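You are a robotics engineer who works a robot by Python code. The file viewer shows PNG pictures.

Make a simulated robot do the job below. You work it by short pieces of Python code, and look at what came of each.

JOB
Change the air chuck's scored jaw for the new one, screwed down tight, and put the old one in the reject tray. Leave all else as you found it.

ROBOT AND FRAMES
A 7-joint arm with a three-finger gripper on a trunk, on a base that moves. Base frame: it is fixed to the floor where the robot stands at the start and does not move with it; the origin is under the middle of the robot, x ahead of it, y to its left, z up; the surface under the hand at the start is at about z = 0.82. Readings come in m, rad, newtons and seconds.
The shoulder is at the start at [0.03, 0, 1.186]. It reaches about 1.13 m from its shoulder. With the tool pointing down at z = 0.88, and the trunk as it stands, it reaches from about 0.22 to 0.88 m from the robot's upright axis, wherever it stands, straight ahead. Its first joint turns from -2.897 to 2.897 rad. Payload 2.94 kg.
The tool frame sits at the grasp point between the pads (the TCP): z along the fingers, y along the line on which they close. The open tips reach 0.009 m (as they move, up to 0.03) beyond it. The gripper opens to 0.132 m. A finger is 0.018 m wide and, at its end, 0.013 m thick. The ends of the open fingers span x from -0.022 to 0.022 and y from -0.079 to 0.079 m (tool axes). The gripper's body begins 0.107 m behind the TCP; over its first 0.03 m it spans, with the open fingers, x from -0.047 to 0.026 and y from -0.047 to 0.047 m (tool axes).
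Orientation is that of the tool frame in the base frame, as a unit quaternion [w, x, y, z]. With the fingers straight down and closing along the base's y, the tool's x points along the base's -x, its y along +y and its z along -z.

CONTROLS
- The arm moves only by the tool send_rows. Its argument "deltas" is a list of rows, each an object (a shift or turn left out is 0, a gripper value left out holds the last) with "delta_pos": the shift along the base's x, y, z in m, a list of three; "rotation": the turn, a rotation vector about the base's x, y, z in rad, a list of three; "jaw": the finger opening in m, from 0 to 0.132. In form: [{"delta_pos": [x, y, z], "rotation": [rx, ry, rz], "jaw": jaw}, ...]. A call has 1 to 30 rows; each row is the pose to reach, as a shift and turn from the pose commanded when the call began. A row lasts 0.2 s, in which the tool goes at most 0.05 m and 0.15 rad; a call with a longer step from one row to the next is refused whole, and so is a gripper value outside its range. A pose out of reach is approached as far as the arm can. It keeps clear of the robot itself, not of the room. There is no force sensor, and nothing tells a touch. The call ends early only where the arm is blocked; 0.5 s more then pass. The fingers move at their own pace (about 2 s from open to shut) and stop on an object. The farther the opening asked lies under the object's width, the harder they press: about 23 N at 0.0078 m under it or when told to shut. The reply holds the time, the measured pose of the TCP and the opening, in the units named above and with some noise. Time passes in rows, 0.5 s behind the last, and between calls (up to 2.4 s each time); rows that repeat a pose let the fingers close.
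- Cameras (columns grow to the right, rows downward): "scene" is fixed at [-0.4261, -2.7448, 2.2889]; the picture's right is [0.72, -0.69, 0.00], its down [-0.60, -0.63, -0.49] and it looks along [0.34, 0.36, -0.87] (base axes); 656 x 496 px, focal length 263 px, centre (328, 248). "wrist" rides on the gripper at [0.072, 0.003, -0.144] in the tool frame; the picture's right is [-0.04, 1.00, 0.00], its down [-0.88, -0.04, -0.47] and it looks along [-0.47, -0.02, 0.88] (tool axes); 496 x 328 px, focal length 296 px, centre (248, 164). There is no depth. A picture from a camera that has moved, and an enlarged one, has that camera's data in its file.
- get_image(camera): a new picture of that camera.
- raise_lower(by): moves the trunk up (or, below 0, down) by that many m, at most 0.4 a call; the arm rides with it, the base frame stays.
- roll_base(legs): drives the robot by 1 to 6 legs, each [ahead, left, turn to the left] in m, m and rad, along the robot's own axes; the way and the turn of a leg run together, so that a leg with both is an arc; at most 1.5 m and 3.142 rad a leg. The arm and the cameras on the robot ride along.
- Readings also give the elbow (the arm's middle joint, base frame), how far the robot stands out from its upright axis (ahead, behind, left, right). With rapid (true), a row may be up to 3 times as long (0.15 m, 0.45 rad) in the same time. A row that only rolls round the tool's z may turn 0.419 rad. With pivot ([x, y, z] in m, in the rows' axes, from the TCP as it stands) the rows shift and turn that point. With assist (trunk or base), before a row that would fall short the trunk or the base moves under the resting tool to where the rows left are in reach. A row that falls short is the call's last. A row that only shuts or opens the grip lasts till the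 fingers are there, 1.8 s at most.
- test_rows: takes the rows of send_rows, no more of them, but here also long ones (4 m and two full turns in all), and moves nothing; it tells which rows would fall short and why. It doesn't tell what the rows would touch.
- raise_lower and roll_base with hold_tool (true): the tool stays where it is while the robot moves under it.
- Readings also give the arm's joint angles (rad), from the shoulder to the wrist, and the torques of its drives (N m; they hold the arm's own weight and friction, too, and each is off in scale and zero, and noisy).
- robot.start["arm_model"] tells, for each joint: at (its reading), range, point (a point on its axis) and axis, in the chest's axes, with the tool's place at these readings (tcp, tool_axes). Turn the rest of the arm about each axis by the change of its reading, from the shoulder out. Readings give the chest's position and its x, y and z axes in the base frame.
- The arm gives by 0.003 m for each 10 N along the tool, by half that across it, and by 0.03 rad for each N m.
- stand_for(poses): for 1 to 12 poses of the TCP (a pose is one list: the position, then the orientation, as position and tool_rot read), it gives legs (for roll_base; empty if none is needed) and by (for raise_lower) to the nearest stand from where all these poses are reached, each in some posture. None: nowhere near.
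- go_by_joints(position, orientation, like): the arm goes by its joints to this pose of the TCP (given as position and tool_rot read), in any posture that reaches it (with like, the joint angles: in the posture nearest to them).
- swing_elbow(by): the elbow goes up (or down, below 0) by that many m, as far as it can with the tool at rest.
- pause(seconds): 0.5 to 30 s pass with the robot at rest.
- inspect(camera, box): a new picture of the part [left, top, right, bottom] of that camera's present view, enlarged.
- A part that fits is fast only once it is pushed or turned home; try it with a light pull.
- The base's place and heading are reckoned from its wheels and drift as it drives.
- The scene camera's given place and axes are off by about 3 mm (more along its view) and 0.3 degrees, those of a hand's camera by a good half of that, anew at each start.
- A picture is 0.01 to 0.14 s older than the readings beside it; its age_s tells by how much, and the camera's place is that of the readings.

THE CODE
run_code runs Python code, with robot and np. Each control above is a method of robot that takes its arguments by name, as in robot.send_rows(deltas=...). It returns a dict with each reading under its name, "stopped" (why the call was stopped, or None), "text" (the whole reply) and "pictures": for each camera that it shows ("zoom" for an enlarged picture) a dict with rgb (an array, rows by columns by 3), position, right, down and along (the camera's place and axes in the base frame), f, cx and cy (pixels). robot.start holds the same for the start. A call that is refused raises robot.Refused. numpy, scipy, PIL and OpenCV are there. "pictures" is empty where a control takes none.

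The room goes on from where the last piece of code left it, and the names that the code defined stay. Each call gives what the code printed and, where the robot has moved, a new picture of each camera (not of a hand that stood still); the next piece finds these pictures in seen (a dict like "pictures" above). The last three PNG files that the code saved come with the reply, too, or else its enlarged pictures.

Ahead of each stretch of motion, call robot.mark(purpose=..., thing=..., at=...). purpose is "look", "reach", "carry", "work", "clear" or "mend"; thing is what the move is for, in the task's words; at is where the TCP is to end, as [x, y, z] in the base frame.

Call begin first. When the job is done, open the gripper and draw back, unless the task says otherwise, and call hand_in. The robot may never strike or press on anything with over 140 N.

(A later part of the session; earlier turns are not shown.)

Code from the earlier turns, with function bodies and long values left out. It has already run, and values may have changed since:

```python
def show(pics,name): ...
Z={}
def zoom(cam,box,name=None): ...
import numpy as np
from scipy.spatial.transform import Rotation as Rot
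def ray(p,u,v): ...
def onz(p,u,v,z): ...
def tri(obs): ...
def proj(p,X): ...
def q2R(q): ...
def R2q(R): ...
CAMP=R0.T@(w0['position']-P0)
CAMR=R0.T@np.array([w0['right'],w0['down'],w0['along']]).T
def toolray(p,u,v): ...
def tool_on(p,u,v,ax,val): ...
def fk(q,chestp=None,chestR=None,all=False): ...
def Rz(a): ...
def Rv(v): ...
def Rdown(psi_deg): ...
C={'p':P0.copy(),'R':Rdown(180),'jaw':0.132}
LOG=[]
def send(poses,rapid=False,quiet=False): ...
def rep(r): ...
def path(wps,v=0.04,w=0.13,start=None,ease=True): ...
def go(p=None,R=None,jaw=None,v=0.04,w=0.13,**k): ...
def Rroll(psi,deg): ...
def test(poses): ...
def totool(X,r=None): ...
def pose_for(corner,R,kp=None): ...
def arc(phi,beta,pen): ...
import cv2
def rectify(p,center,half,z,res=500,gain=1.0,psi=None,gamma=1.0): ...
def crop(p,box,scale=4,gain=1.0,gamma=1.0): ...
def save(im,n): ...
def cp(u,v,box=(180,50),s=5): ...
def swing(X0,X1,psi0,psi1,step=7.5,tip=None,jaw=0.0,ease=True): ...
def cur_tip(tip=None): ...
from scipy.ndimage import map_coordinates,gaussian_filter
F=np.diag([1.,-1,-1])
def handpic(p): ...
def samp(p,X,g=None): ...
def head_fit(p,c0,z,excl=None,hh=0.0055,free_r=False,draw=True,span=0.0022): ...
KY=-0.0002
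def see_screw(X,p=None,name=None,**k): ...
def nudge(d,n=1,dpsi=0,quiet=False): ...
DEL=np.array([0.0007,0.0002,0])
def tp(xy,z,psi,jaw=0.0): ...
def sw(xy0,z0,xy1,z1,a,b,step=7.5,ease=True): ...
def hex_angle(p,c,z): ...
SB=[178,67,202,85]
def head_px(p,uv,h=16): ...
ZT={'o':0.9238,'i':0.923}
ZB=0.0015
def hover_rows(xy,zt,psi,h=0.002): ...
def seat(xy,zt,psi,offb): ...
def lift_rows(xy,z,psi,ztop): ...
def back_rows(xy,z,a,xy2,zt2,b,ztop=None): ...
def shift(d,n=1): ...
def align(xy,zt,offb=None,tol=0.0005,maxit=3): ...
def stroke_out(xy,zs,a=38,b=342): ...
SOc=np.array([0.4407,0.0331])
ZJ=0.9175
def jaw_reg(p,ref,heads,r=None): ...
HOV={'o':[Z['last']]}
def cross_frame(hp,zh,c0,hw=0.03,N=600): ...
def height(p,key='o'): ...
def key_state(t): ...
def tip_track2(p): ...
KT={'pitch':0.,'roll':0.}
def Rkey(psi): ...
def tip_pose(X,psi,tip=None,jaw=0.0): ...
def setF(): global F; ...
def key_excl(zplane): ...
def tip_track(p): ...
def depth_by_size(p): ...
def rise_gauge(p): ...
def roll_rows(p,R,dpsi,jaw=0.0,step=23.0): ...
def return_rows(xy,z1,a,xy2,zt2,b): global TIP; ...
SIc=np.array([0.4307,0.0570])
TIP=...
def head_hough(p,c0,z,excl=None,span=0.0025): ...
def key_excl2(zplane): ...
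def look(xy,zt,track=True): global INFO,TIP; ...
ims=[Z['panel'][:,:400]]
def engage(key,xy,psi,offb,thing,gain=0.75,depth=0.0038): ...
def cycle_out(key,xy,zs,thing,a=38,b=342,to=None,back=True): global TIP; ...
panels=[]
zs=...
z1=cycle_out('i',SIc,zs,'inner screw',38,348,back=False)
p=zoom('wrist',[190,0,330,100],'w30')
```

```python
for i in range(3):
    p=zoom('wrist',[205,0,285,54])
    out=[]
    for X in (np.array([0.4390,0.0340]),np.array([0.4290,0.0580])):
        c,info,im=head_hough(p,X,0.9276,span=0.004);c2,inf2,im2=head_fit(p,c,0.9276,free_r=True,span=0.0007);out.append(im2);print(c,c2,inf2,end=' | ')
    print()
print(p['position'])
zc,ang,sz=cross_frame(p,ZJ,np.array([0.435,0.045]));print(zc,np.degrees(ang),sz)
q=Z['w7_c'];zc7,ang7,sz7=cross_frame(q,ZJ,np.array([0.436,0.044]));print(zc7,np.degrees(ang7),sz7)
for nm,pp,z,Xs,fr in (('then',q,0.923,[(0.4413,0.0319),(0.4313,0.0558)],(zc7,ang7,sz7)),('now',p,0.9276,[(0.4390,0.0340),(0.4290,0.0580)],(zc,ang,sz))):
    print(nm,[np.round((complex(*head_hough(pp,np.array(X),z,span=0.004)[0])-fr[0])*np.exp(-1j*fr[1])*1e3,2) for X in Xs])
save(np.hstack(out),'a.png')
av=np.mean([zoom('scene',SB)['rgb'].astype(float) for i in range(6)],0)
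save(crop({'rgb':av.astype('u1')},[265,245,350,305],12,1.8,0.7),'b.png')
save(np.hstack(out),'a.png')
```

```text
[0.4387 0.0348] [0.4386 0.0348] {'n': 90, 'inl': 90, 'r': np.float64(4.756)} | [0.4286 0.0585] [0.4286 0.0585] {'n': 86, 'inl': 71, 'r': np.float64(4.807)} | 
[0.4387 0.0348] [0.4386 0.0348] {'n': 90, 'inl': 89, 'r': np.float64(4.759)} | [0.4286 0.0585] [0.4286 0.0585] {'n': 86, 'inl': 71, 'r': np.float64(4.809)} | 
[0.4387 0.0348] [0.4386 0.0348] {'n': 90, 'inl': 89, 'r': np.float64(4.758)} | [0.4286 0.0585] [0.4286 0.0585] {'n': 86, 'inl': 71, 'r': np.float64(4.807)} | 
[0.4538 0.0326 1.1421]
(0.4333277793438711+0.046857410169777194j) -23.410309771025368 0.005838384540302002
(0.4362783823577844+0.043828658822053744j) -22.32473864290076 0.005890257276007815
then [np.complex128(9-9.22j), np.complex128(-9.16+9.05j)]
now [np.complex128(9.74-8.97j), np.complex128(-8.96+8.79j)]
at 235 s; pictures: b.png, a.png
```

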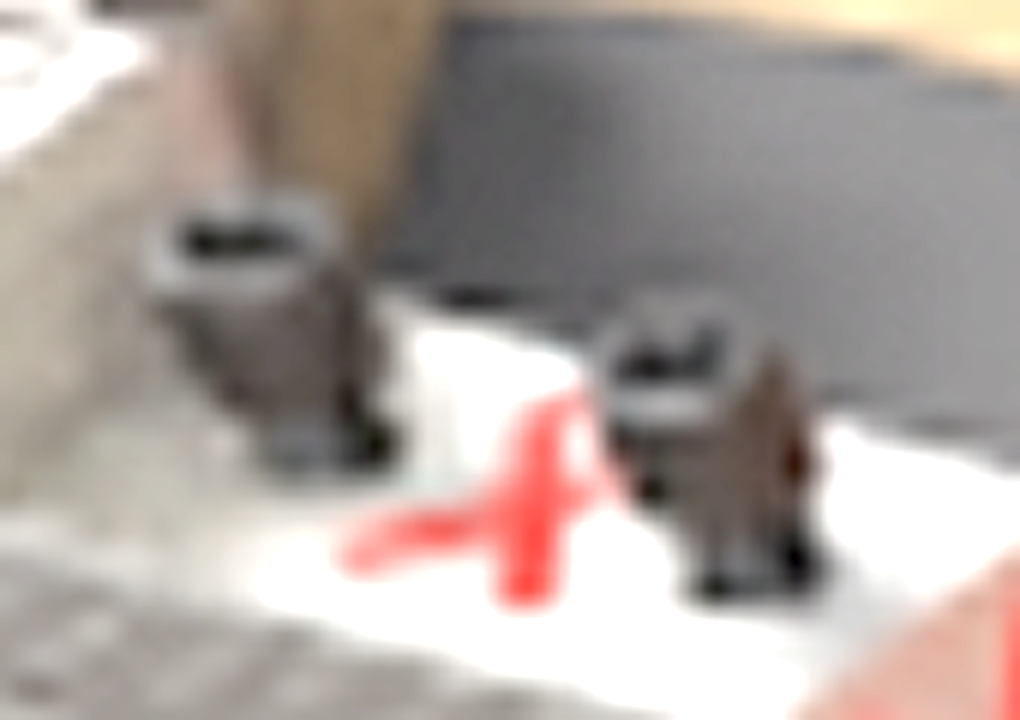

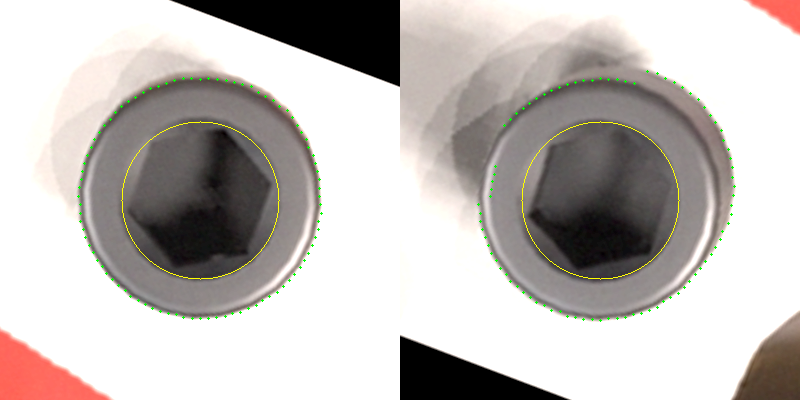

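```python
DH=np.array([0.00157,0.00153,0])   # camera's offset, tool axes
def fix(p,R=None):
    q=dict(p);M=np.array([p['right'],p['down'],p['along']]).T;Rt=M@CAMR.T
    q['position']=p['position']+Rt@DH+[0.0007,0,0];return q
H1,e=tri([(fix(Z['w1_blk']),241,219),(fix(Z['w2_blk']),204,249),(fix(Z['w5_blk']),219,119),(fix(Z['w6_key']),148,27)]);print(H1,e)
H1=np.array([H1[0],H1[1]]);ZH=0.845
TIP=np.array([TIP[0],0.001,TIP[2]])
robot.mark(purpose='carry',thing='hex key',at=tp(H1,ZH-0.018,345)[0].tolist())
rows=path([tp([0.405,-0.04],0.938,344),tp(H1+[0.003,0.012],0.885,345),tp(H1,ZH+0.012,345)],v=0.03)+hover_rows(H1,ZH,345,0.003)
r=send(rows)
p=zoom('wrist',[200,15,290,75],'w31')
save(crop(p,[0,0,496,328],2,1.3,0.8),'a.png')
```

```text
[ 0.3842 -0.1089  0.8457] [0.00068, 0.00024, 0.00028, 0.00038]
t 237.6 pos [0.3429, -0.058, 0.9671] err mm [ 6.17 36.89 62.3 ] rot err deg [-0.99  0.47 -0.73] gap 0.0049
   q [0.176, -0.101, 0.653, 2.192, -0.031, 0.445, -3.016] tau [-1.69, -13.63, -16.14, -7.42, -0.2, 0.12, 0.02]
at 238 s; pictures: scene, wrist, a.png
```

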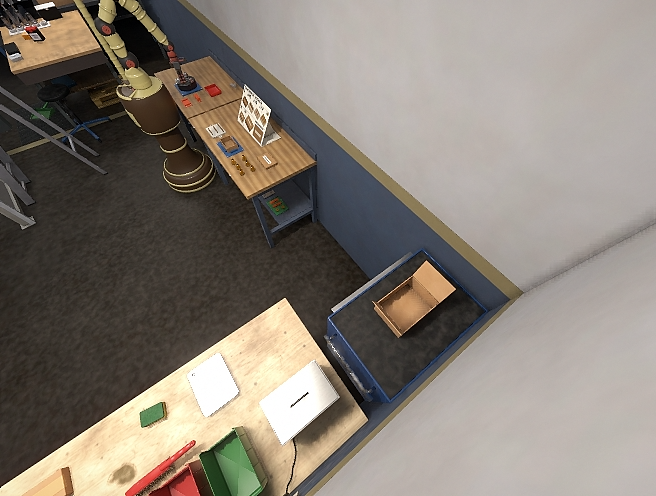

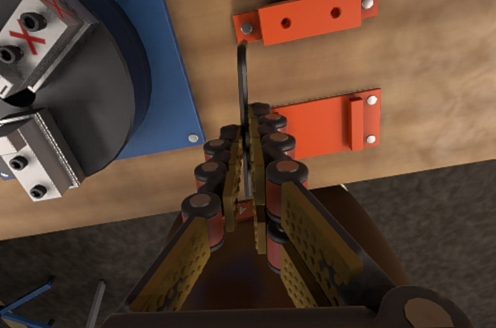

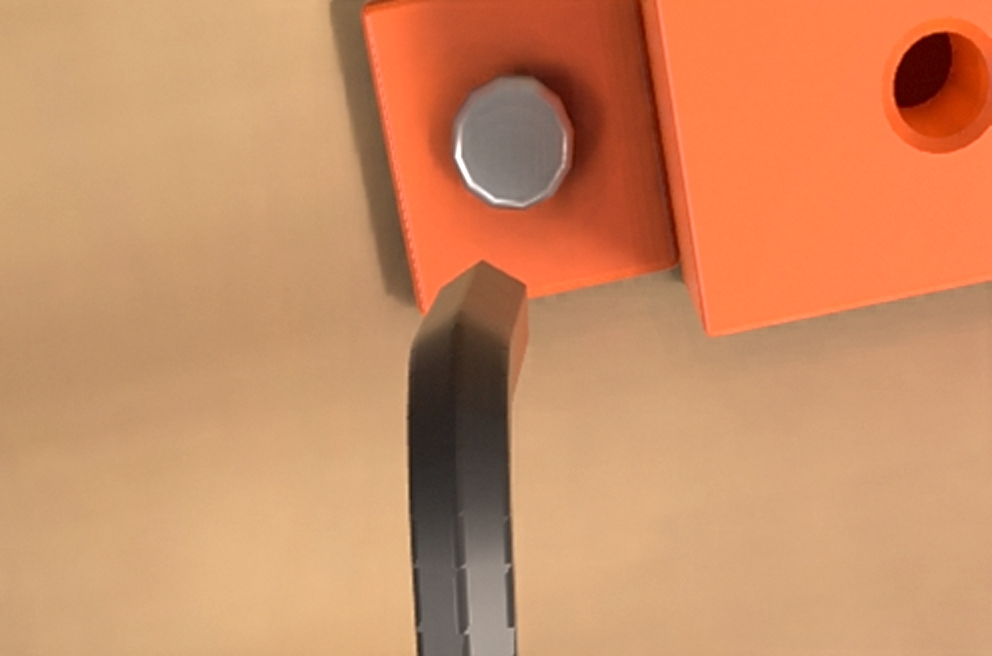

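```python
print(C['r']['text']);print({k:v for k,v in C['r'].items() if k not in('text','pictures')})
for i,(p_,R_,j) in enumerate(rows): print(i+1,p_,np.degrees(np.arctan2(R_[1,0],R_[0,0]))%360)
```

```text
time_s: 237.6
position: [0.3429, -0.058, 0.9671]
tool_rot: [0.006, 0.99, -0.137, -0.025]
finger_gap: 0.0049
joint angles: [0.176, -0.101, 0.653, 2.192, -0.031, 0.445, -3.016]
joint torques: [-1.69, -13.63, -16.14, -7.42, -0.2, 0.12, 0.02]
elbow: [0.1557, -0.0262, 1.6004]
out of reach, approached as far as the arm can: row 6 (row 6: joint 4, 7 at its end (1 is at the shoulder); short by 0.021 m and 0.017 rad)
joints allow a turn about the tool's z of: [5.934, 0.0]
trunk travel left (down, up): [-0.273, 0.267]
robot x, y, heading: [-0.0011, -0.0043, -0.003]
stands out: [0.445, 0.27, 0.27, 0.27]
chest position: [0.0027, 0.0005, 1.2092]
chest axes: [[1.0, 0.0, -0.0028], [0.0, 1.0, -0.0005], [0.0028, 0.0005, 1.0]]
{'stopped': None, 'time_s': 237.6, 'position': [0.3429, -0.058, 0.9671], 'tool_rot': [0.006, 0.99, -0.137, -0.025], 'finger_gap': 0.0049, 'joint angles': [0.176, -0.101, 0.653, 2.192, -0.031, 0.445, -3.016], 'joint torques': [-1.69, -13.63, -16.14, -7.42, -0.2, 0.12, 0.02], 'elbow': [0.1557, -0.0262, 1.6004], 'out of reach, approached as far as the arm can': 'row 6 (row 6: joint 4, 7 at its end (1 is at the shoulder); short by 0.021 m and 0.017 rad)', "joints allow a turn about the tool's z of": [5.934, 0.0], 'trunk travel left (down, up)': [-0.273, 0.267], 'robot x, y, heading': [-0.0011, -0.0043, -0.003], 'stands out': [0.445, 0.27, 0.27, 0.27], 'chest position': [0.0027, 0.0005, 1.2092], 'chest axes': [[1.0, 0.0, -0.0028], [0.0, 1.0, -0.0005], [0.0028, 0.0005, 1.0]]}
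1 [0.3763 0.0472 0.9997] 342.32073086448844
2 [0.3692 0.0196 0.9984] 342.9621925934653
3 [ 0.3621 -0.0081  0.9971] 343.6036543224422
4 [ 0.3553 -0.033   0.9891] 344.13591570947176
5 [ 0.3489 -0.0536  0.9702] 344.4916032521199
6 [ 0.3425 -0.0741  0.9514] 344.84729079476807
7 [ 0.3381 -0.0893  0.9284] 345.0
8 [ 0.3367 -0.0949  0.9153] 345.0
9 [ 0.3367 -0.0949  0.9088] 345.0
10 [ 0.3367 -0.0949  0.9063] 345.0
11 [ 0.3367 -0.0949  0.9048] 345.0
at 238 s; pictures: none, as the robot has not moved
```

```python
E=np.array([np.array(r['position'])-cp_ for cp_,cR,r in LOG[:-1]]);print(len(E),np.median(E,0)*1e3,E.mean(0)*1e3,E.std(0)*1e3)
ER=np.array([Rot.from_matrix(q2R(r['tool_rot'])@cR.T).as_rotvec() for cp_,cR,r in LOG[:-1]]);print(np.degrees(ER.mean(0)),np.degrees(ER.std(0)))
OFF=np.array([-0.0002,0.0002,0.0016])
def send(poses,rapid=False,quiet=False):
    r=None
    for i in range(0,len(poses),30):
        ch=poses[i:i+30]
        rows=[{'delta_pos':[float(x) for x in p-C['p']],'rotation':[float(x) for x in Rot.from_matrix(R@C['R'].T).as_rotvec()],'jaw':float(j)} for p,R,j in ch]
        r=robot.send_rows(deltas=rows)
        C['p'],C['R'],C['jaw']=np.array(ch[-1][0]).copy(),ch[-1][1].copy(),ch[-1][2]
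        LOG.append((C['p'].copy(),C['R'].copy(),{k:v for k,v in r.items() if k!='pictures'}));C['r']=r
        if r['stopped'] or any('out of reach' in k for k in r):
            print('STOPPED',r['stopped']);print(r['text']);raise RuntimeError('stopped')
    if not quiet: rep(r)
    return r
def testp(poses):
    out=[]
    for i in range(0,len(poses),30):
        pass
    idx=np.unique(np.linspace(0,len(poses)-1,min(30,len(poses))).astype(int))
    rows=[{'delta_pos':[float(x) for x in poses[i][0]-C['p']],'rotation':[float(x) for x in Rot.from_matrix(poses[i][1]@C['R'].T).as_rotvec()]} for i in idx]
    return robot.test_rows(deltas=rows)['text']
def joints_to(p,R,like):
    r=robot.go_by_joints(position=[float(x) for x in p+OFF],orientation=[float(x) for x in R2q(R)],like=like)
    C['p'],C['R'],C['r']=np.array(p).copy(),R.copy(),r;LOG.append((C['p'].copy(),C['R'].copy(),{k:v for k,v in r.items() if k!='pictures'}));rep(r);return r
pT,RT,_=tp(H1,0.885,172)
robot.mark(purpose='mend',thing='hex key',at=pT.tolist())
r=joints_to(pT,RT,[0.26,0.1,0.55,2.05,0.0,0.45,-0.12]);print(r['text'])
p=zoom('wrist',[200,15,290,75],'w32')
```

```text
76 [-0.349   0.2927  1.7023] [-0.3601  0.3286  1.728 ] [0.6952 0.8742 0.9908]
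[-0.0528  0.059   0.0239] [0.178  0.1557 0.1609]
t 242.2 pos [0.433, -0.1163, 0.9441] err mm [-0.07  0.63  0.8 ] rot err deg [-0.04  0.26  0.19] gap 0.0049
   q [0.29, 0.101, 0.604, 2.019, 0.021, 0.374, -0.171] tau [-1.6, -18.28, -18.38, -8.78, -0.13, -0.22, 0.06]
time_s: 242.2
position: [0.433, -0.1163, 0.9441]
tool_rot: [0.02, 0.068, 0.997, -0.002]
finger_gap: 0.0049
joint angles: [0.29, 0.101, 0.604, 2.019, 0.021, 0.374, -0.171]
joint torques: [-1.6, -18.28, -18.38, -8.78, -0.13, -0.22, 0.06]
elbow: [0.2208, -0.055, 1.5796]
trunk travel left (down, up): [-0.273, 0.267]
robot x, y, heading: [-0.0011, -0.0043, -0.003]
stands out: [0.483, 0.27, 0.27, 0.27]
chest position: [0.004, -0.0004, 1.2089]
chest axes: [[1.0, 0.0, -0.0035], [0.0, 1.0, 0.0], [0.0035, 0.0, 1.0]]
at 242 s; pictures: scene, wrist, 281_zoom.png
```

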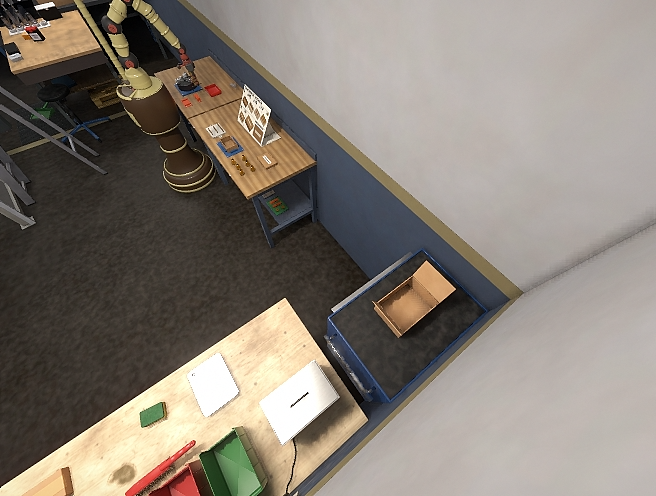

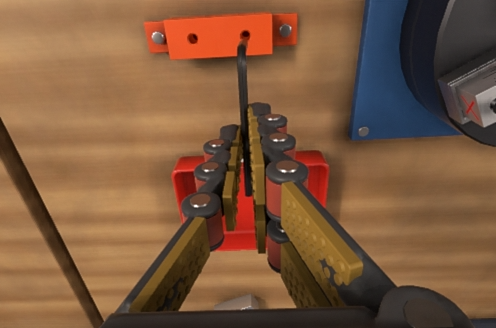

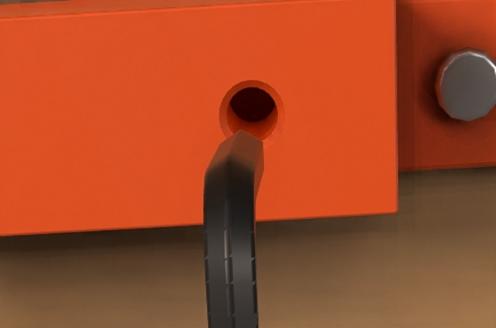

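```python
setF();hp=handpic(Z['w32']);T=F@TIP;zh=ZH-r['position'][2]
c=onz(hp,252,112.5,zh);print((c-T)*1e3,'dia',np.linalg.norm(onz(hp,226,113,zh)-onz(hp,277.5,113,zh))*1e3)
rh=np.linalg.norm(onz(hp,226,113,zh)-onz(hp,277.5,113,zh))/2
o,d=ray(hp,252,121);t=(c[0]-rh-o[0])/d[0];print('depth',(zh-(o+t*d)[2])*1e3)
offb=C['R']@F.T@np.r_[(c-T)[:2],0];print(offb*1e3)
H1=H1+offb[:2]*0.8
robot.mark(purpose='carry',thing='hex key',at=tp(H1,ZH-0.016,172)[0].tolist())
r=send(path([tp(H1,ZH+0.008,172)],v=0.012)+hover_rows(H1,ZH,172,0.002)[1:])
p=zoom('wrist',[200,15,290,75],'w33');save(crop(p,[160,60,330,230],5,1.2,0.8),'a.png')
```

```text
[ -0.7026  -0.992  -40.8264] dia 7.025742064804424
depth 18.07578537546442
[ 0.8338  0.8846 -0.    ]
t 243.7 pos [0.4339, -0.1145, 0.9062] err mm [0.16 1.72 2.4 ] rot err deg [-0.05  0.03 -0.03] gap 0.0049
   q [0.284, 0.168, 0.651, 1.988, 0.028, 0.29, -0.175] tau [-0.99, -19.14, -17.73, -7.65, -0.03, -0.14, -0.04]
at 244 s; pictures: scene, wrist, a.png
```

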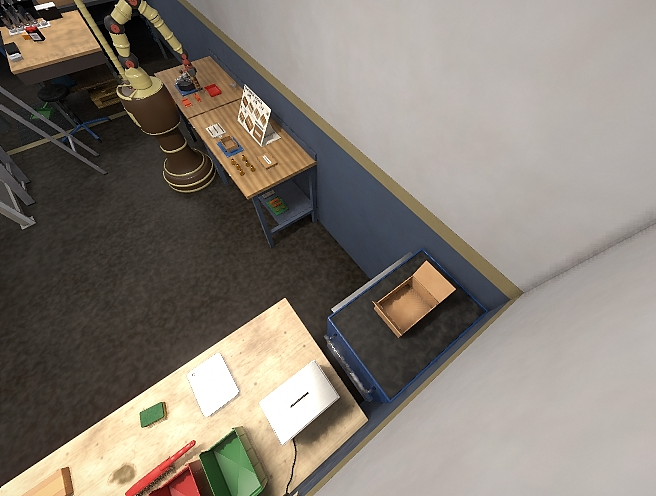

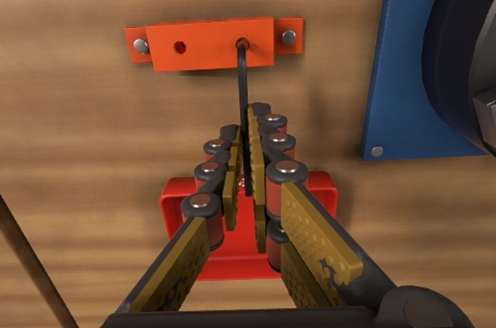

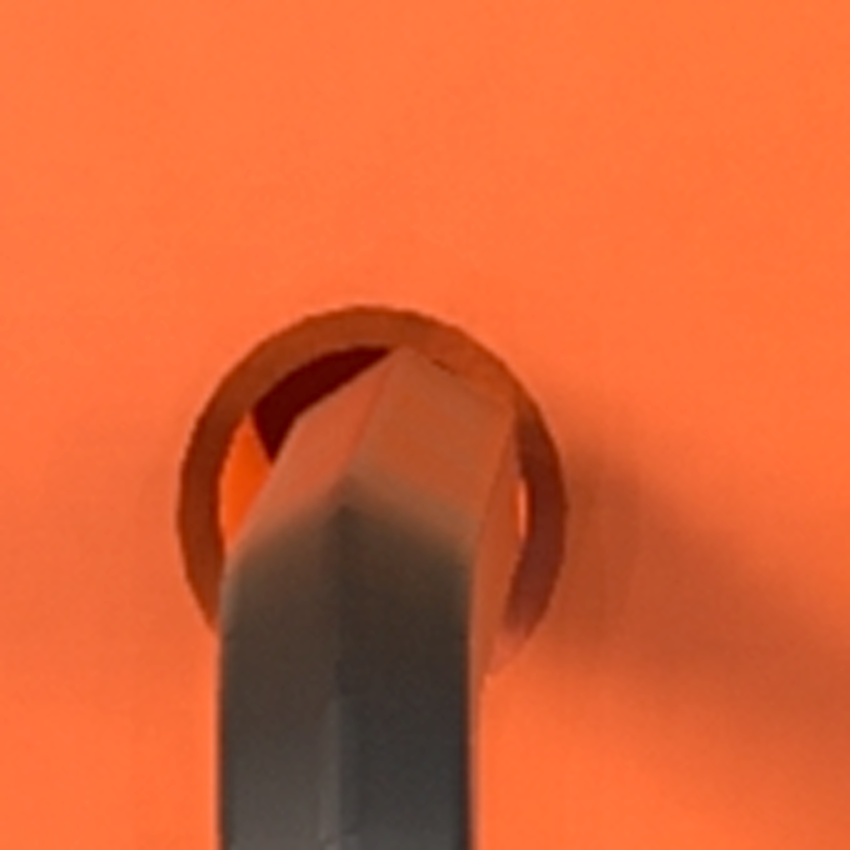

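```python
H1=H1+[0.0009,-0.0008]
r=send([tp(H1,ZH-ZB+0.001,172)]+path([tp(H1,ZH-0.0172-ZB,172)],v=0.004,start=tp(H1,ZH-ZB+0.001,172)))
p=zoom('wrist',[200,15,290,75],'w34');save(crop(p,[160,60,330,230],5,1.2,0.8),'a.png')
save(zoom('scene',[180,83,210,106])['rgb'],'b.png')
```

```text
t 245.5 pos [0.4346, -0.1163, 0.8847] err mm [-0.04  0.72  0.1 ] rot err deg [ 0.07  0.02 -0.15] gap 0.0049
   q [0.288, 0.208, 0.674, 1.963, 0.037, 0.25, -0.185] tau [-1.25, -20.32, -17.25, -6.29, -0.26, -0.15, -0.02]
at 246 s; pictures: scene, wrist, a.png, b.png
```

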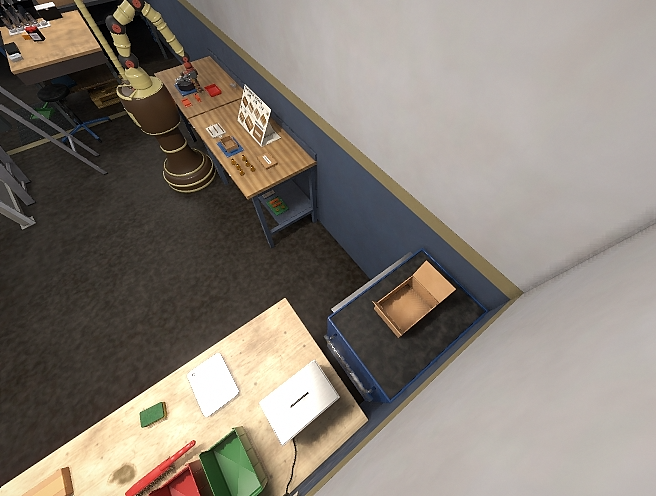

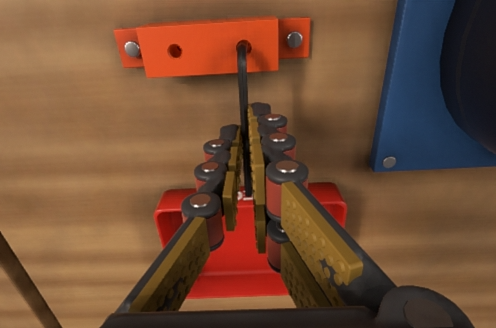

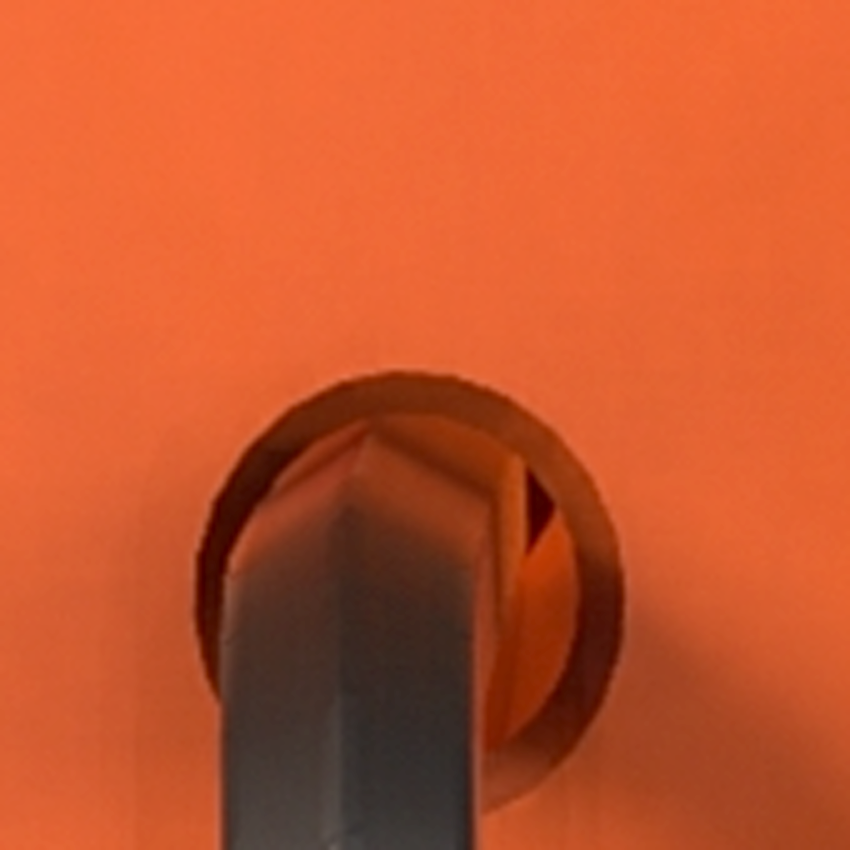

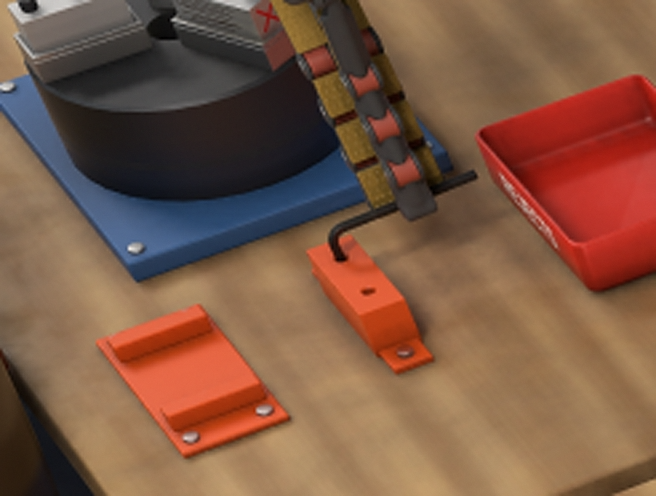

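```python
q=fix(Z['w7_new'])
def above(q,uvb,uvt,zb=0.82):
    b=onz(q,*uvb,zb);o,d=ray(q,*uvt);t=((b-o)[:2]@d[:2])/(d[:2]@d[:2]);return b,o+t*d
print(above(q,(361,98),(326,149)),above(q,(399,166),(363,220)),above(q,(147,124),(99,176)))
for z in (0.845,0.847):
    ho=onz(q,307,190,z);hi=onz(q,208,201.5,z);print(z,ho,hi,np.linalg.norm(ho-hi),np.degrees(np.arctan2(*(hi-ho)[[1,0]])),np.linalg.norm(onz(q,326,149,z)-onz(q,363,220,z)),np.linalg.norm(onz(q,326,149,z)-onz(q,99,176,z)))
print('scene',tri([(q,307,190),(Z['s_new'],307,258)]))
robot.mark(purpose='clear',thing='hex key',at=(C['p']+[0,0,0.03]).tolist())
r=send([(C['p'],C['R'],0.02)])
r=send(path([(C['p']+[0,0,0.03],C['R'],0.02)],v=0.012))
Z['w35']=zoom('wrist',[170,10,320,180]);save(Z['w35']['rgb'],'a.png')
save(zoom('scene',[180,83,210,106])['rgb'],'b.png')
```

```text
(array([ 0.7207, -0.1644,  0.82  ]), array([ 0.721 , -0.164 ,  0.8389])) (array([ 0.7428, -0.1574,  0.82  ]), array([ 0.7429, -0.1573,  0.8398])) (array([ 0.737 , -0.2206,  0.82  ]), array([ 0.7368, -0.2208,  0.8396]))
0.845 [ 0.7291 -0.1666  0.845 ] [ 0.7363 -0.1914  0.845 ] 0.025783919376298006 -73.95798716137674 0.023130485095244804 0.05852280887618752
0.847 [ 0.7271 -0.1653  0.847 ] [ 0.7342 -0.1899  0.847 ] 0.025612421379649607 -73.95798716137655 0.022976636031514435 0.05813355290877512
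scene (array([ 0.732 , -0.1676,  0.8444]), [0.0016, 0.0016])
t 246.3 pos [0.4347, -0.1181, 0.8848] err mm [ 0.06 -1.08  0.2 ] rot err deg [ 0.07  0.02 -0.15] gap 0.0201
   q [0.29, 0.208, 0.674, 1.963, 0.035, 0.251, -0.185] tau [-1.9, -19.55, -17.79, -6.94, -0.12, -0.02, 0.03]
t 247.6 pos [0.4328, -0.1151, 0.9163] err mm [-1.84  1.92  1.7 ] rot err deg [ 0.07  0.02 -0.15] gap 0.0201
   q [0.288, 0.15, 0.641, 1.993, 0.028, 0.312, -0.175] tau [-1.52, -19.08, -18.06, -7.74, -0.1, 0.0, -0.02]
at 248 s; pictures: scene, wrist, a.png, b.png
```

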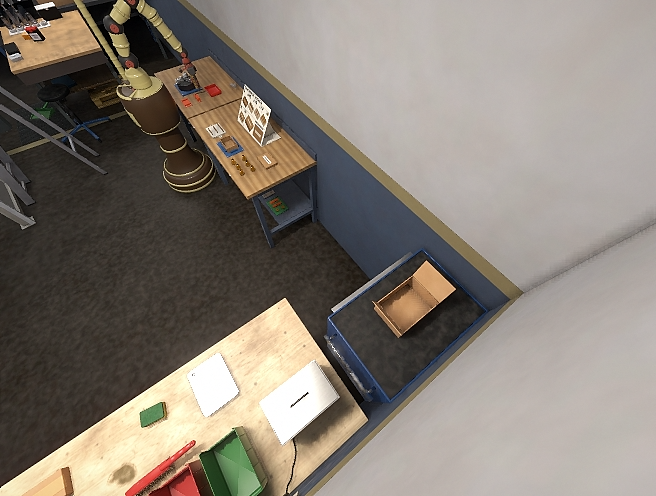

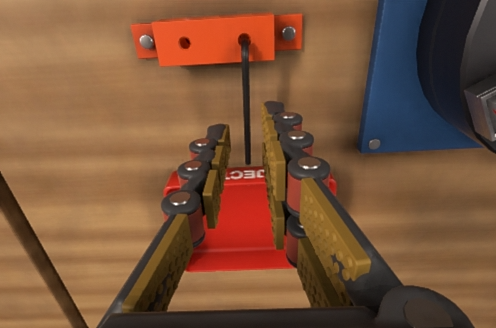

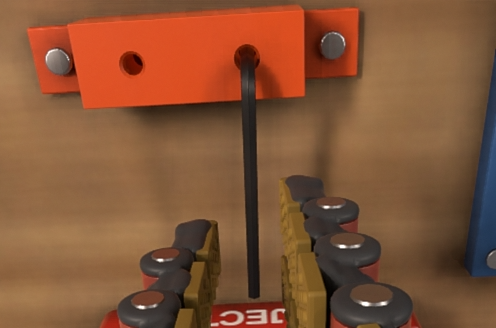

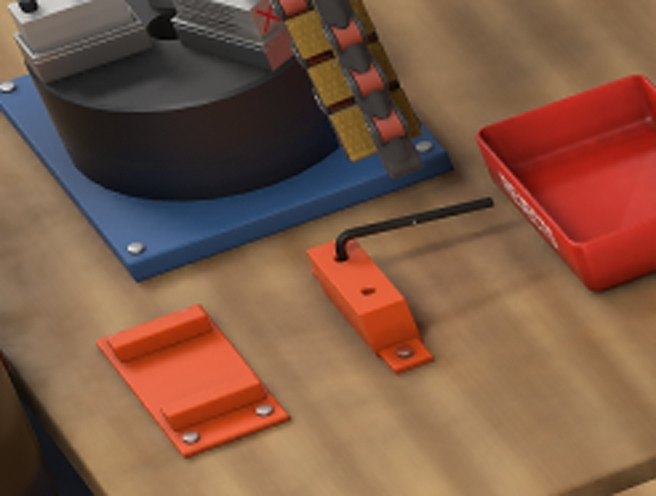

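```python
KT.update(pitch=0.,roll=0.);setF()
PARK=dict(H=H1.copy(),psi=172)
GX=0.0065
def gp(xy,ztip,psi,jaw,gx=GX):
    """pose with the finger ends at height ztip and the point (gx,0) of the tool over xy"""
    R=Rdown(psi);return (np.array([xy[0],xy[1],ztip-ZB])-R@(np.array([gx,0,0.030])+DEL),R,jaw)
tgt=gp(SOc,0.9205,113,0.018)
robot.mark(purpose='reach',thing='outer screw',at=tgt[0].tolist())
rows=path([gp([0.437,-0.06],0.945,150,0.018),gp(SOc+[0.002,-0.015],0.948,118,0.018),gp(SOc,0.936,113,0.018)],v=0.03)
print(testp(rows))
r=send(rows)
Z['w36']=zoom('wrist',[185,70,305,170]);save(crop(Z['w36'],[0,0,496,328],2,1.4,0.8),'a.png')
```

```text
every row is in reach
t 249.9 pos [0.4421, 0.0261, 0.965] err mm [-1.23 -0.29  0.5 ] rot err deg [ 0.03 -0.16  0.1 ] gap 0.0174
   q [-0.061, 0.072, 0.579, 2.023, -0.002, 0.461, 1.229] tau [-0.92, -17.78, -18.19, -9.48, -0.02, 0.0, -0.05]
at 250 s; pictures: scene, wrist, a.png
```

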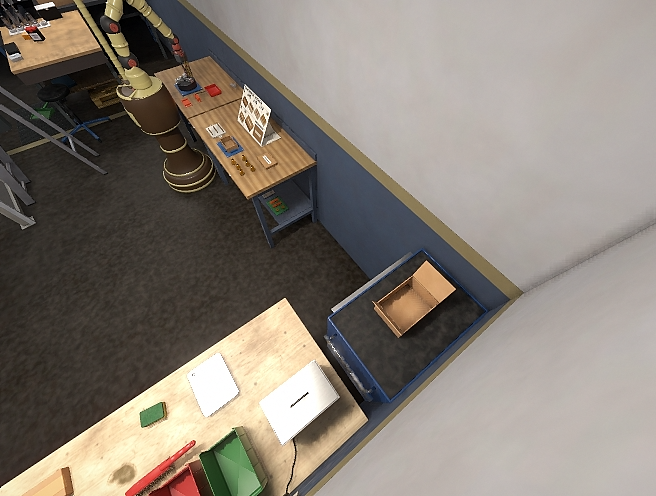

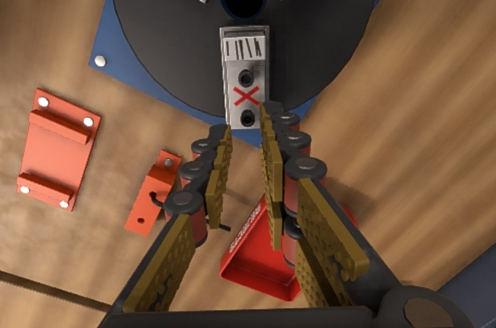

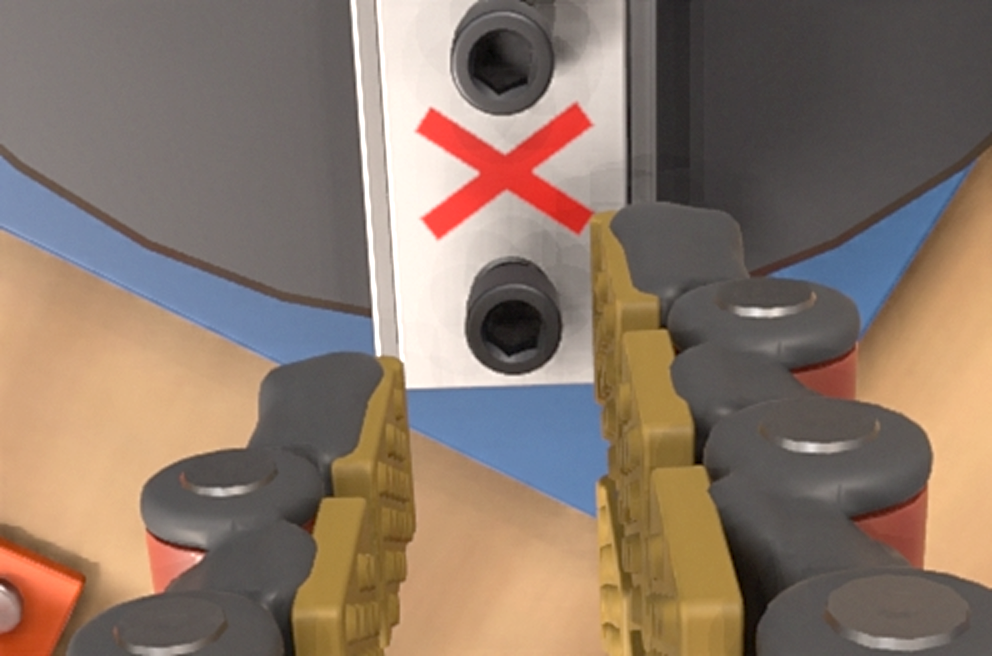

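```python
def head_in_tool(p,X,zt):
    hp=handpic(p);zh=zt-C['r']['position'][2];g=F@(C['R'].T@(np.r_[X[:2],zt]-C['p']))
    c,info,im=head_hough(hp,g,zh,span=0.004);return F.T@np.r_[c,zh],info,im
T,info,im=head_in_tool(Z['w36'],SOc,0.9276);print(T*1e3,info)
T2,info,im=head_in_tool(zoom('wrist',[205,50,285,104]),SIc,0.9276);print(T2*1e3,info)
print('pads',tool_on(Z['w36'],591/2,216/2,2,0.0293)*1e3,tool_on(Z['w36'],403/2,360/2,2,0.0293)*1e3)
print(tri([(fix(Z['w36']),514/2,327/2),(fix(Z['w30']),451/2,81/2)]),tri([(fix(Z['w36']),502/2,62/2),(fix(Z['w30']),269/2,274/2)]))
d=C['R']@np.array([T[0]-GX,T[1],0]);print(d*1e3)
```

```text
[ 7.64  1.36 37.4 ] {'score': 30.3, 'dark': 0.52}
[33.2674  1.4734 37.4   ] {'score': 35.9, 'dark': 0.68}
pads [21.019   9.0076 29.3   ] [ 7.967 -9.011 29.3  ]
(array([0.4412, 0.0332, 0.9295]), [0.00078, 0.00078]) (array([0.4312, 0.0567, 0.9294]), [0.00074, 0.00074])
[0.8065 1.5808 0.    ]
at 250 s; pictures: 299_zoom.png
```

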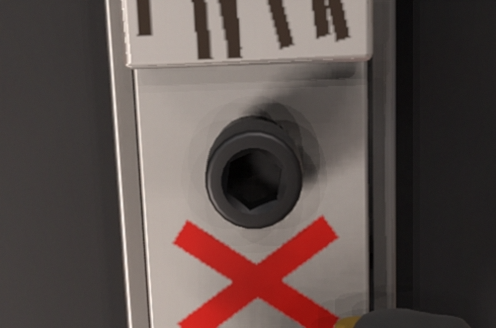

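```python
a=SOc+d[:2]*0.75
r=send(path([gp(a,0.9205,113,0.018)],v=0.005))
Z['w37']=zoom('wrist',[185,70,305,170]);T,info,im=head_in_tool(Z['w37'],a,0.9276);print(T*1e3,info)
if abs(T[0]-GX)<0.0013:
    r=send([(C['p'],C['R'],0.005)])
Z['w38']=zoom('wrist',[185,70,305,170]);T,info,im=head_in_tool(Z['w38'],a,0.9276);print(T*1e3,info)
save(crop(Z['w38'],[0,0,496,328],2,1.4,0.8),'a.png');save(zoom('scene',SB)['rgb'],'b.png')
```

```text
t 251.9 pos [0.4433, 0.0284, 0.9498] err mm [-0.63  0.82  0.8 ] rot err deg [ 0.03 -0.16  0.26] gap 0.0174
   q [-0.066, 0.098, 0.597, 2.011, 0.0, 0.429, 1.23] tau [-1.26, -19.26, -18.17, -8.0, -0.03, -0.17, -0.01]
[ 6.44 -1.04 22.2 ] {'score': 28.3, 'dark': 0.39}
t 253.4 pos [0.4428, 0.0268, 0.9508] err mm [-1.13 -0.78  1.8 ] rot err deg [-0.13  0.22  0.  ] gap 0.0086
   q [-0.066, 0.103, 0.595, 2.005, -0.005, 0.442, 1.241] tau [-1.69, -18.39, -19.27, -11.02, 0.06, -1.15, -0.06]
[ 6.56  0.02 23.2 ] {'score': 20.8, 'dark': 0.53}
at 253 s; pictures: scene, wrist, a.png, b.png
```

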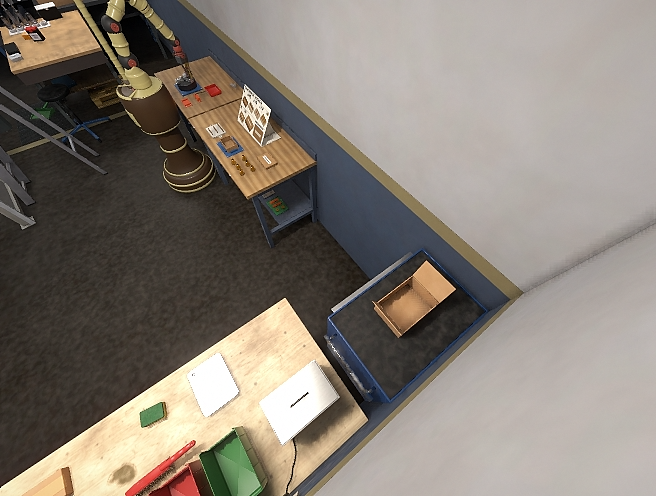

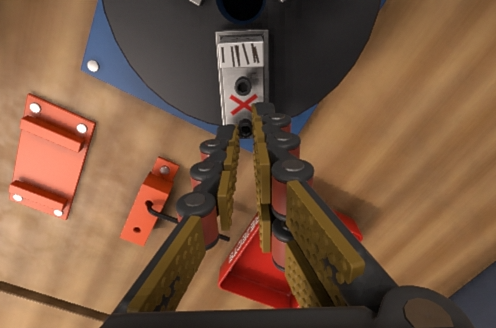

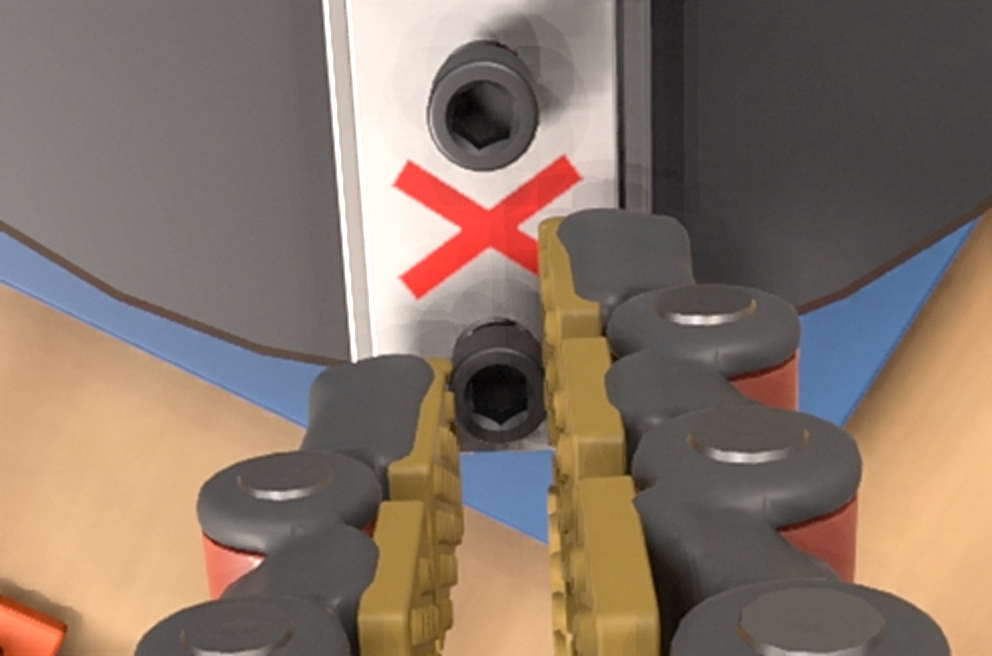

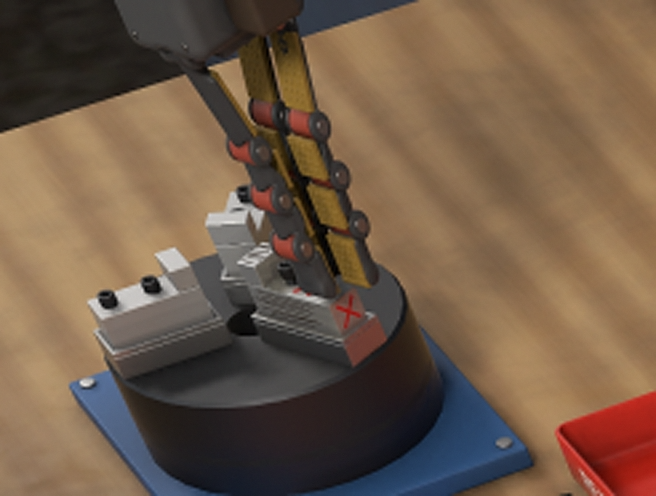

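```python
a=a+(C['R']@np.array([0,-0.0009,0]))[:2]
robot.mark(purpose='carry',thing='outer screw',at=gp(a,0.9205+0.035,113,0.005)[0].tolist())
r=send(path([gp(a,0.9205+0.010,113,0.005)],v=0.003))
Z['w39']=zoom('wrist',[185,70,305,170]);T,info,im=head_in_tool(Z['w39'],a,r['position'][2]-0.0232);print(T*1e3,info)
save(crop(Z['w39'],[0,0,496,328],2,1.4,0.8),'a.png');save(zoom('scene',SB)['rgb'],'b.png')
```

```text
t 254.9 pos [0.4429, 0.0273, 0.9623] err mm [-0.21  0.07  3.3 ] rot err deg [-0.16 -0.03  0.  ] gap 0.0086
   q [-0.065, 0.079, 0.585, 2.018, -0.005, 0.457, 1.239] tau [-1.2, -18.36, -18.29, -9.37, -0.08, -0.04, -0.07]
[ 6.52  0.08 23.2 ] {'score': 24.3, 'dark': 0.33}
at 255 s; pictures: scene, wrist, a.png, b.png
```

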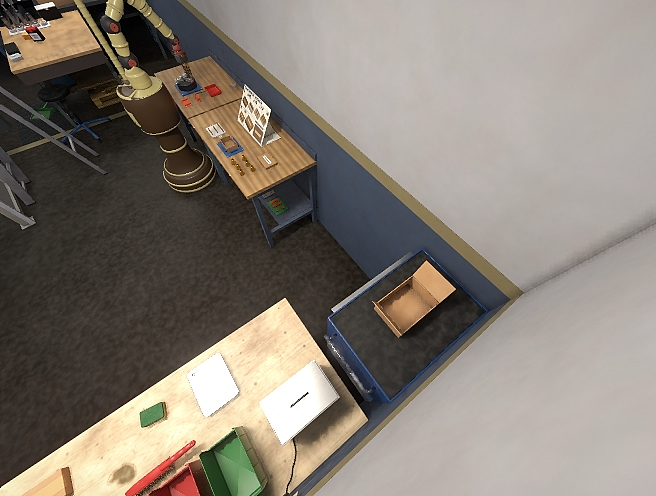

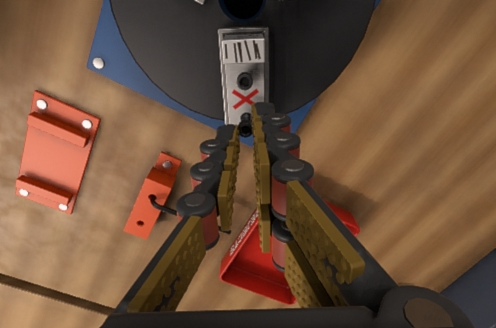

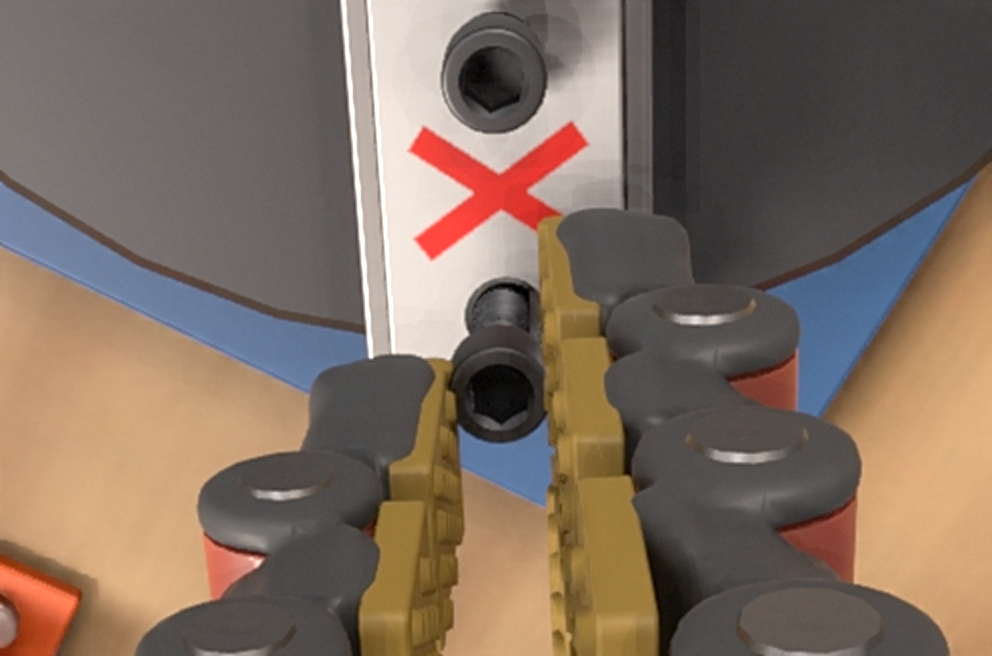

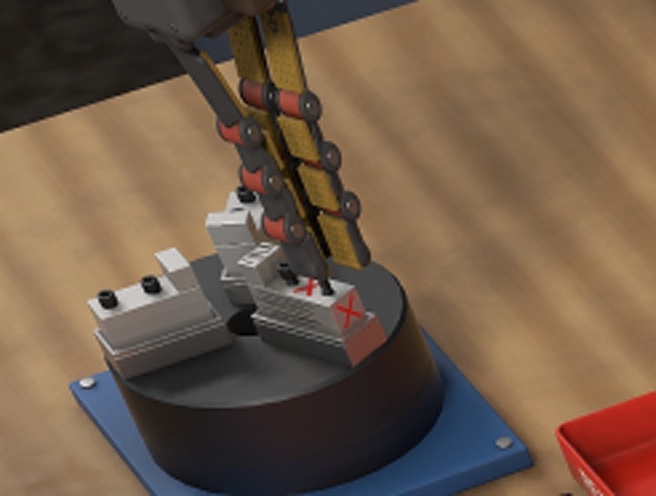

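```python
NO=onz(q,307,190,0.840)[:2];NI=onz(q,208,201.5,0.840)[:2];print(NO,NI)
ZN=0.840
tgt=gp(NI,ZN+0.024+0.018,106,0.005)
robot.mark(purpose='carry',thing='outer screw',at=gp(NI,ZN+0.012,106,0.005)[0].tolist())
rows=path([gp(a,0.951,113,0.005)],v=0.006)
rows+=path([gp(a+[0.02,-0.015],0.962,112,0.005),gp(NI+[-0.04,0.025],0.925,107,0.005),gp(NI+[-0.004,0.003],0.895,106,0.005),tgt],v=0.035,start=rows[-1])
print(testp(rows))
r=send(rows)
Z['w40']=zoom('wrist',[195,60,300,150]);save(crop(Z['w40'],[0,0,496,328],2,1.4,0.8),'a.png');save(zoom('scene',[215,72,245,95])['rgb'],'b.png')
```

```text
[ 0.7342 -0.1698] [ 0.7415 -0.195 ]
every row is in reach
t 259.8 pos [0.7445, -0.204, 0.9129] err mm [ 1.22 -2.03  2.4 ] rot err deg [-0.16 -0.02  0.01] gap 0.0086
   q [0.279, 0.84, 0.309, 1.101, 0.0, 0.885, 1.012] tau [-1.22, -37.5, -24.7, -13.07, -0.09, -0.15, 0.06]
at 260 s; pictures: scene, wrist, a.png, b.png
```

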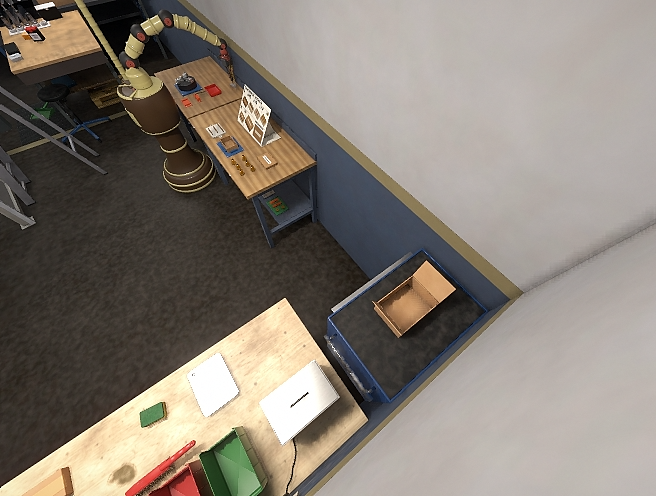

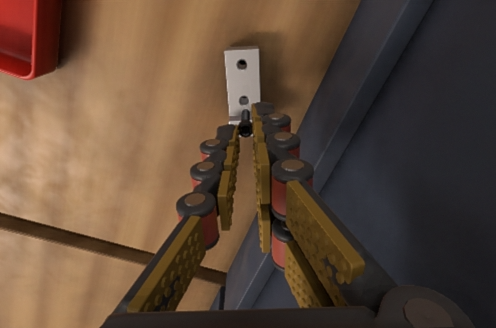

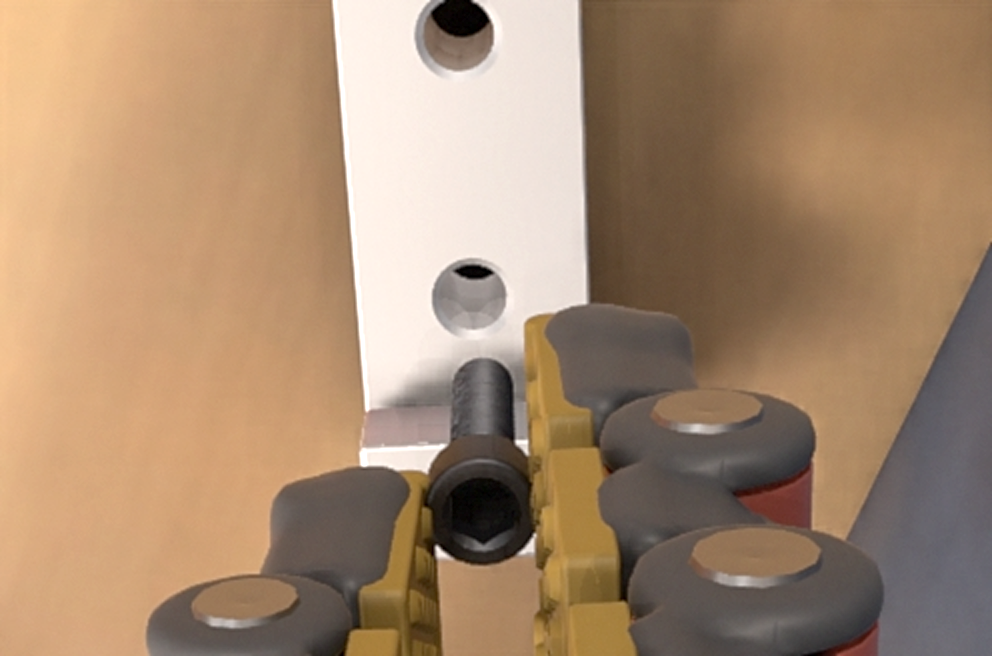

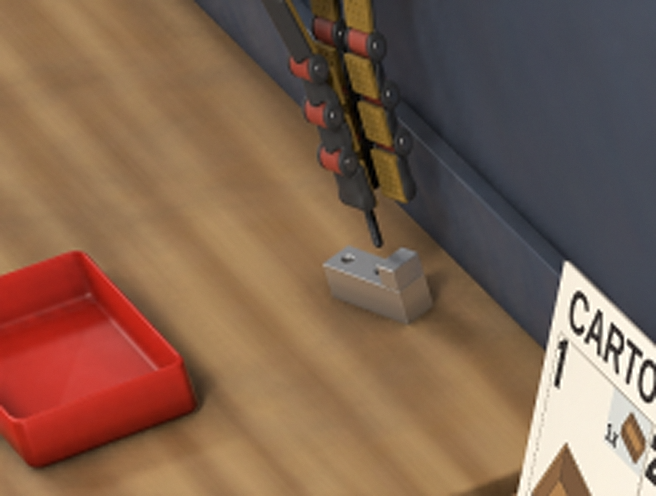

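```python
p=Z['w40'];zt=r['position'][2]-ZN
for z in (0.052,0.054,0.056):
    e=tool_on(p,482/2,358/2,2,z);print(z,e*1e3,'tip centre x',e[0]*1e3-2.6,'dia',np.linalg.norm(tool_on(p,453/2,390/2,2,z)-tool_on(p,512/2,390/2,2,z))*1e3)
print('head',tool_on(p,480/2,515/2,2,0.0232)*1e3)
hi=tool_on(p,469/2,298/2,2,zt);ho=tool_on(p,458/2,36/2,2,zt);print(zt,hi*1e3,ho*1e3,np.linalg.norm(hi-ho),'csk',np.linalg.norm(tool_on(p,432/2,298/2,2,zt)-tool_on(p,507/2,298/2,2,zt)))
print(tri([(fix(p),469/2,298/2),(q,208,201.5)]),tri([(fix(p),458/2,36/2),(q,307,190)]))
Z['w40b']=zoom('wrist',[195,35,300,125]);save(crop(Z['w40b'],[0,0,496,328],2,1.0,1),'a.png')
```

```text
0.052 [10.3022  0.0907 52.    ] tip centre x 7.702169563664754 dia 5.544542576785321
0.054 [ 9.6599  0.0493 54.    ] tip centre x 7.059875189834855 dia 5.601420247371963
0.056 [ 9.0176  0.0079 56.    ] tip centre x 6.417580816004955 dia 5.658297917958605
head [ 6.2035 -0.12   23.2   ]
0.07290000000000008 [ 9.9575 -1.3621 72.9   ] [35.6695 -1.1118 72.9   ] 0.025713236533637565 csk 0.007642688086138063
(array([ 0.7408, -0.1948,  0.8406]), [0.00022, 0.00022]) (array([ 0.734 , -0.17  ,  0.8401]), [0.0003, 0.0003])
at 260 s; pictures: a.png
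```

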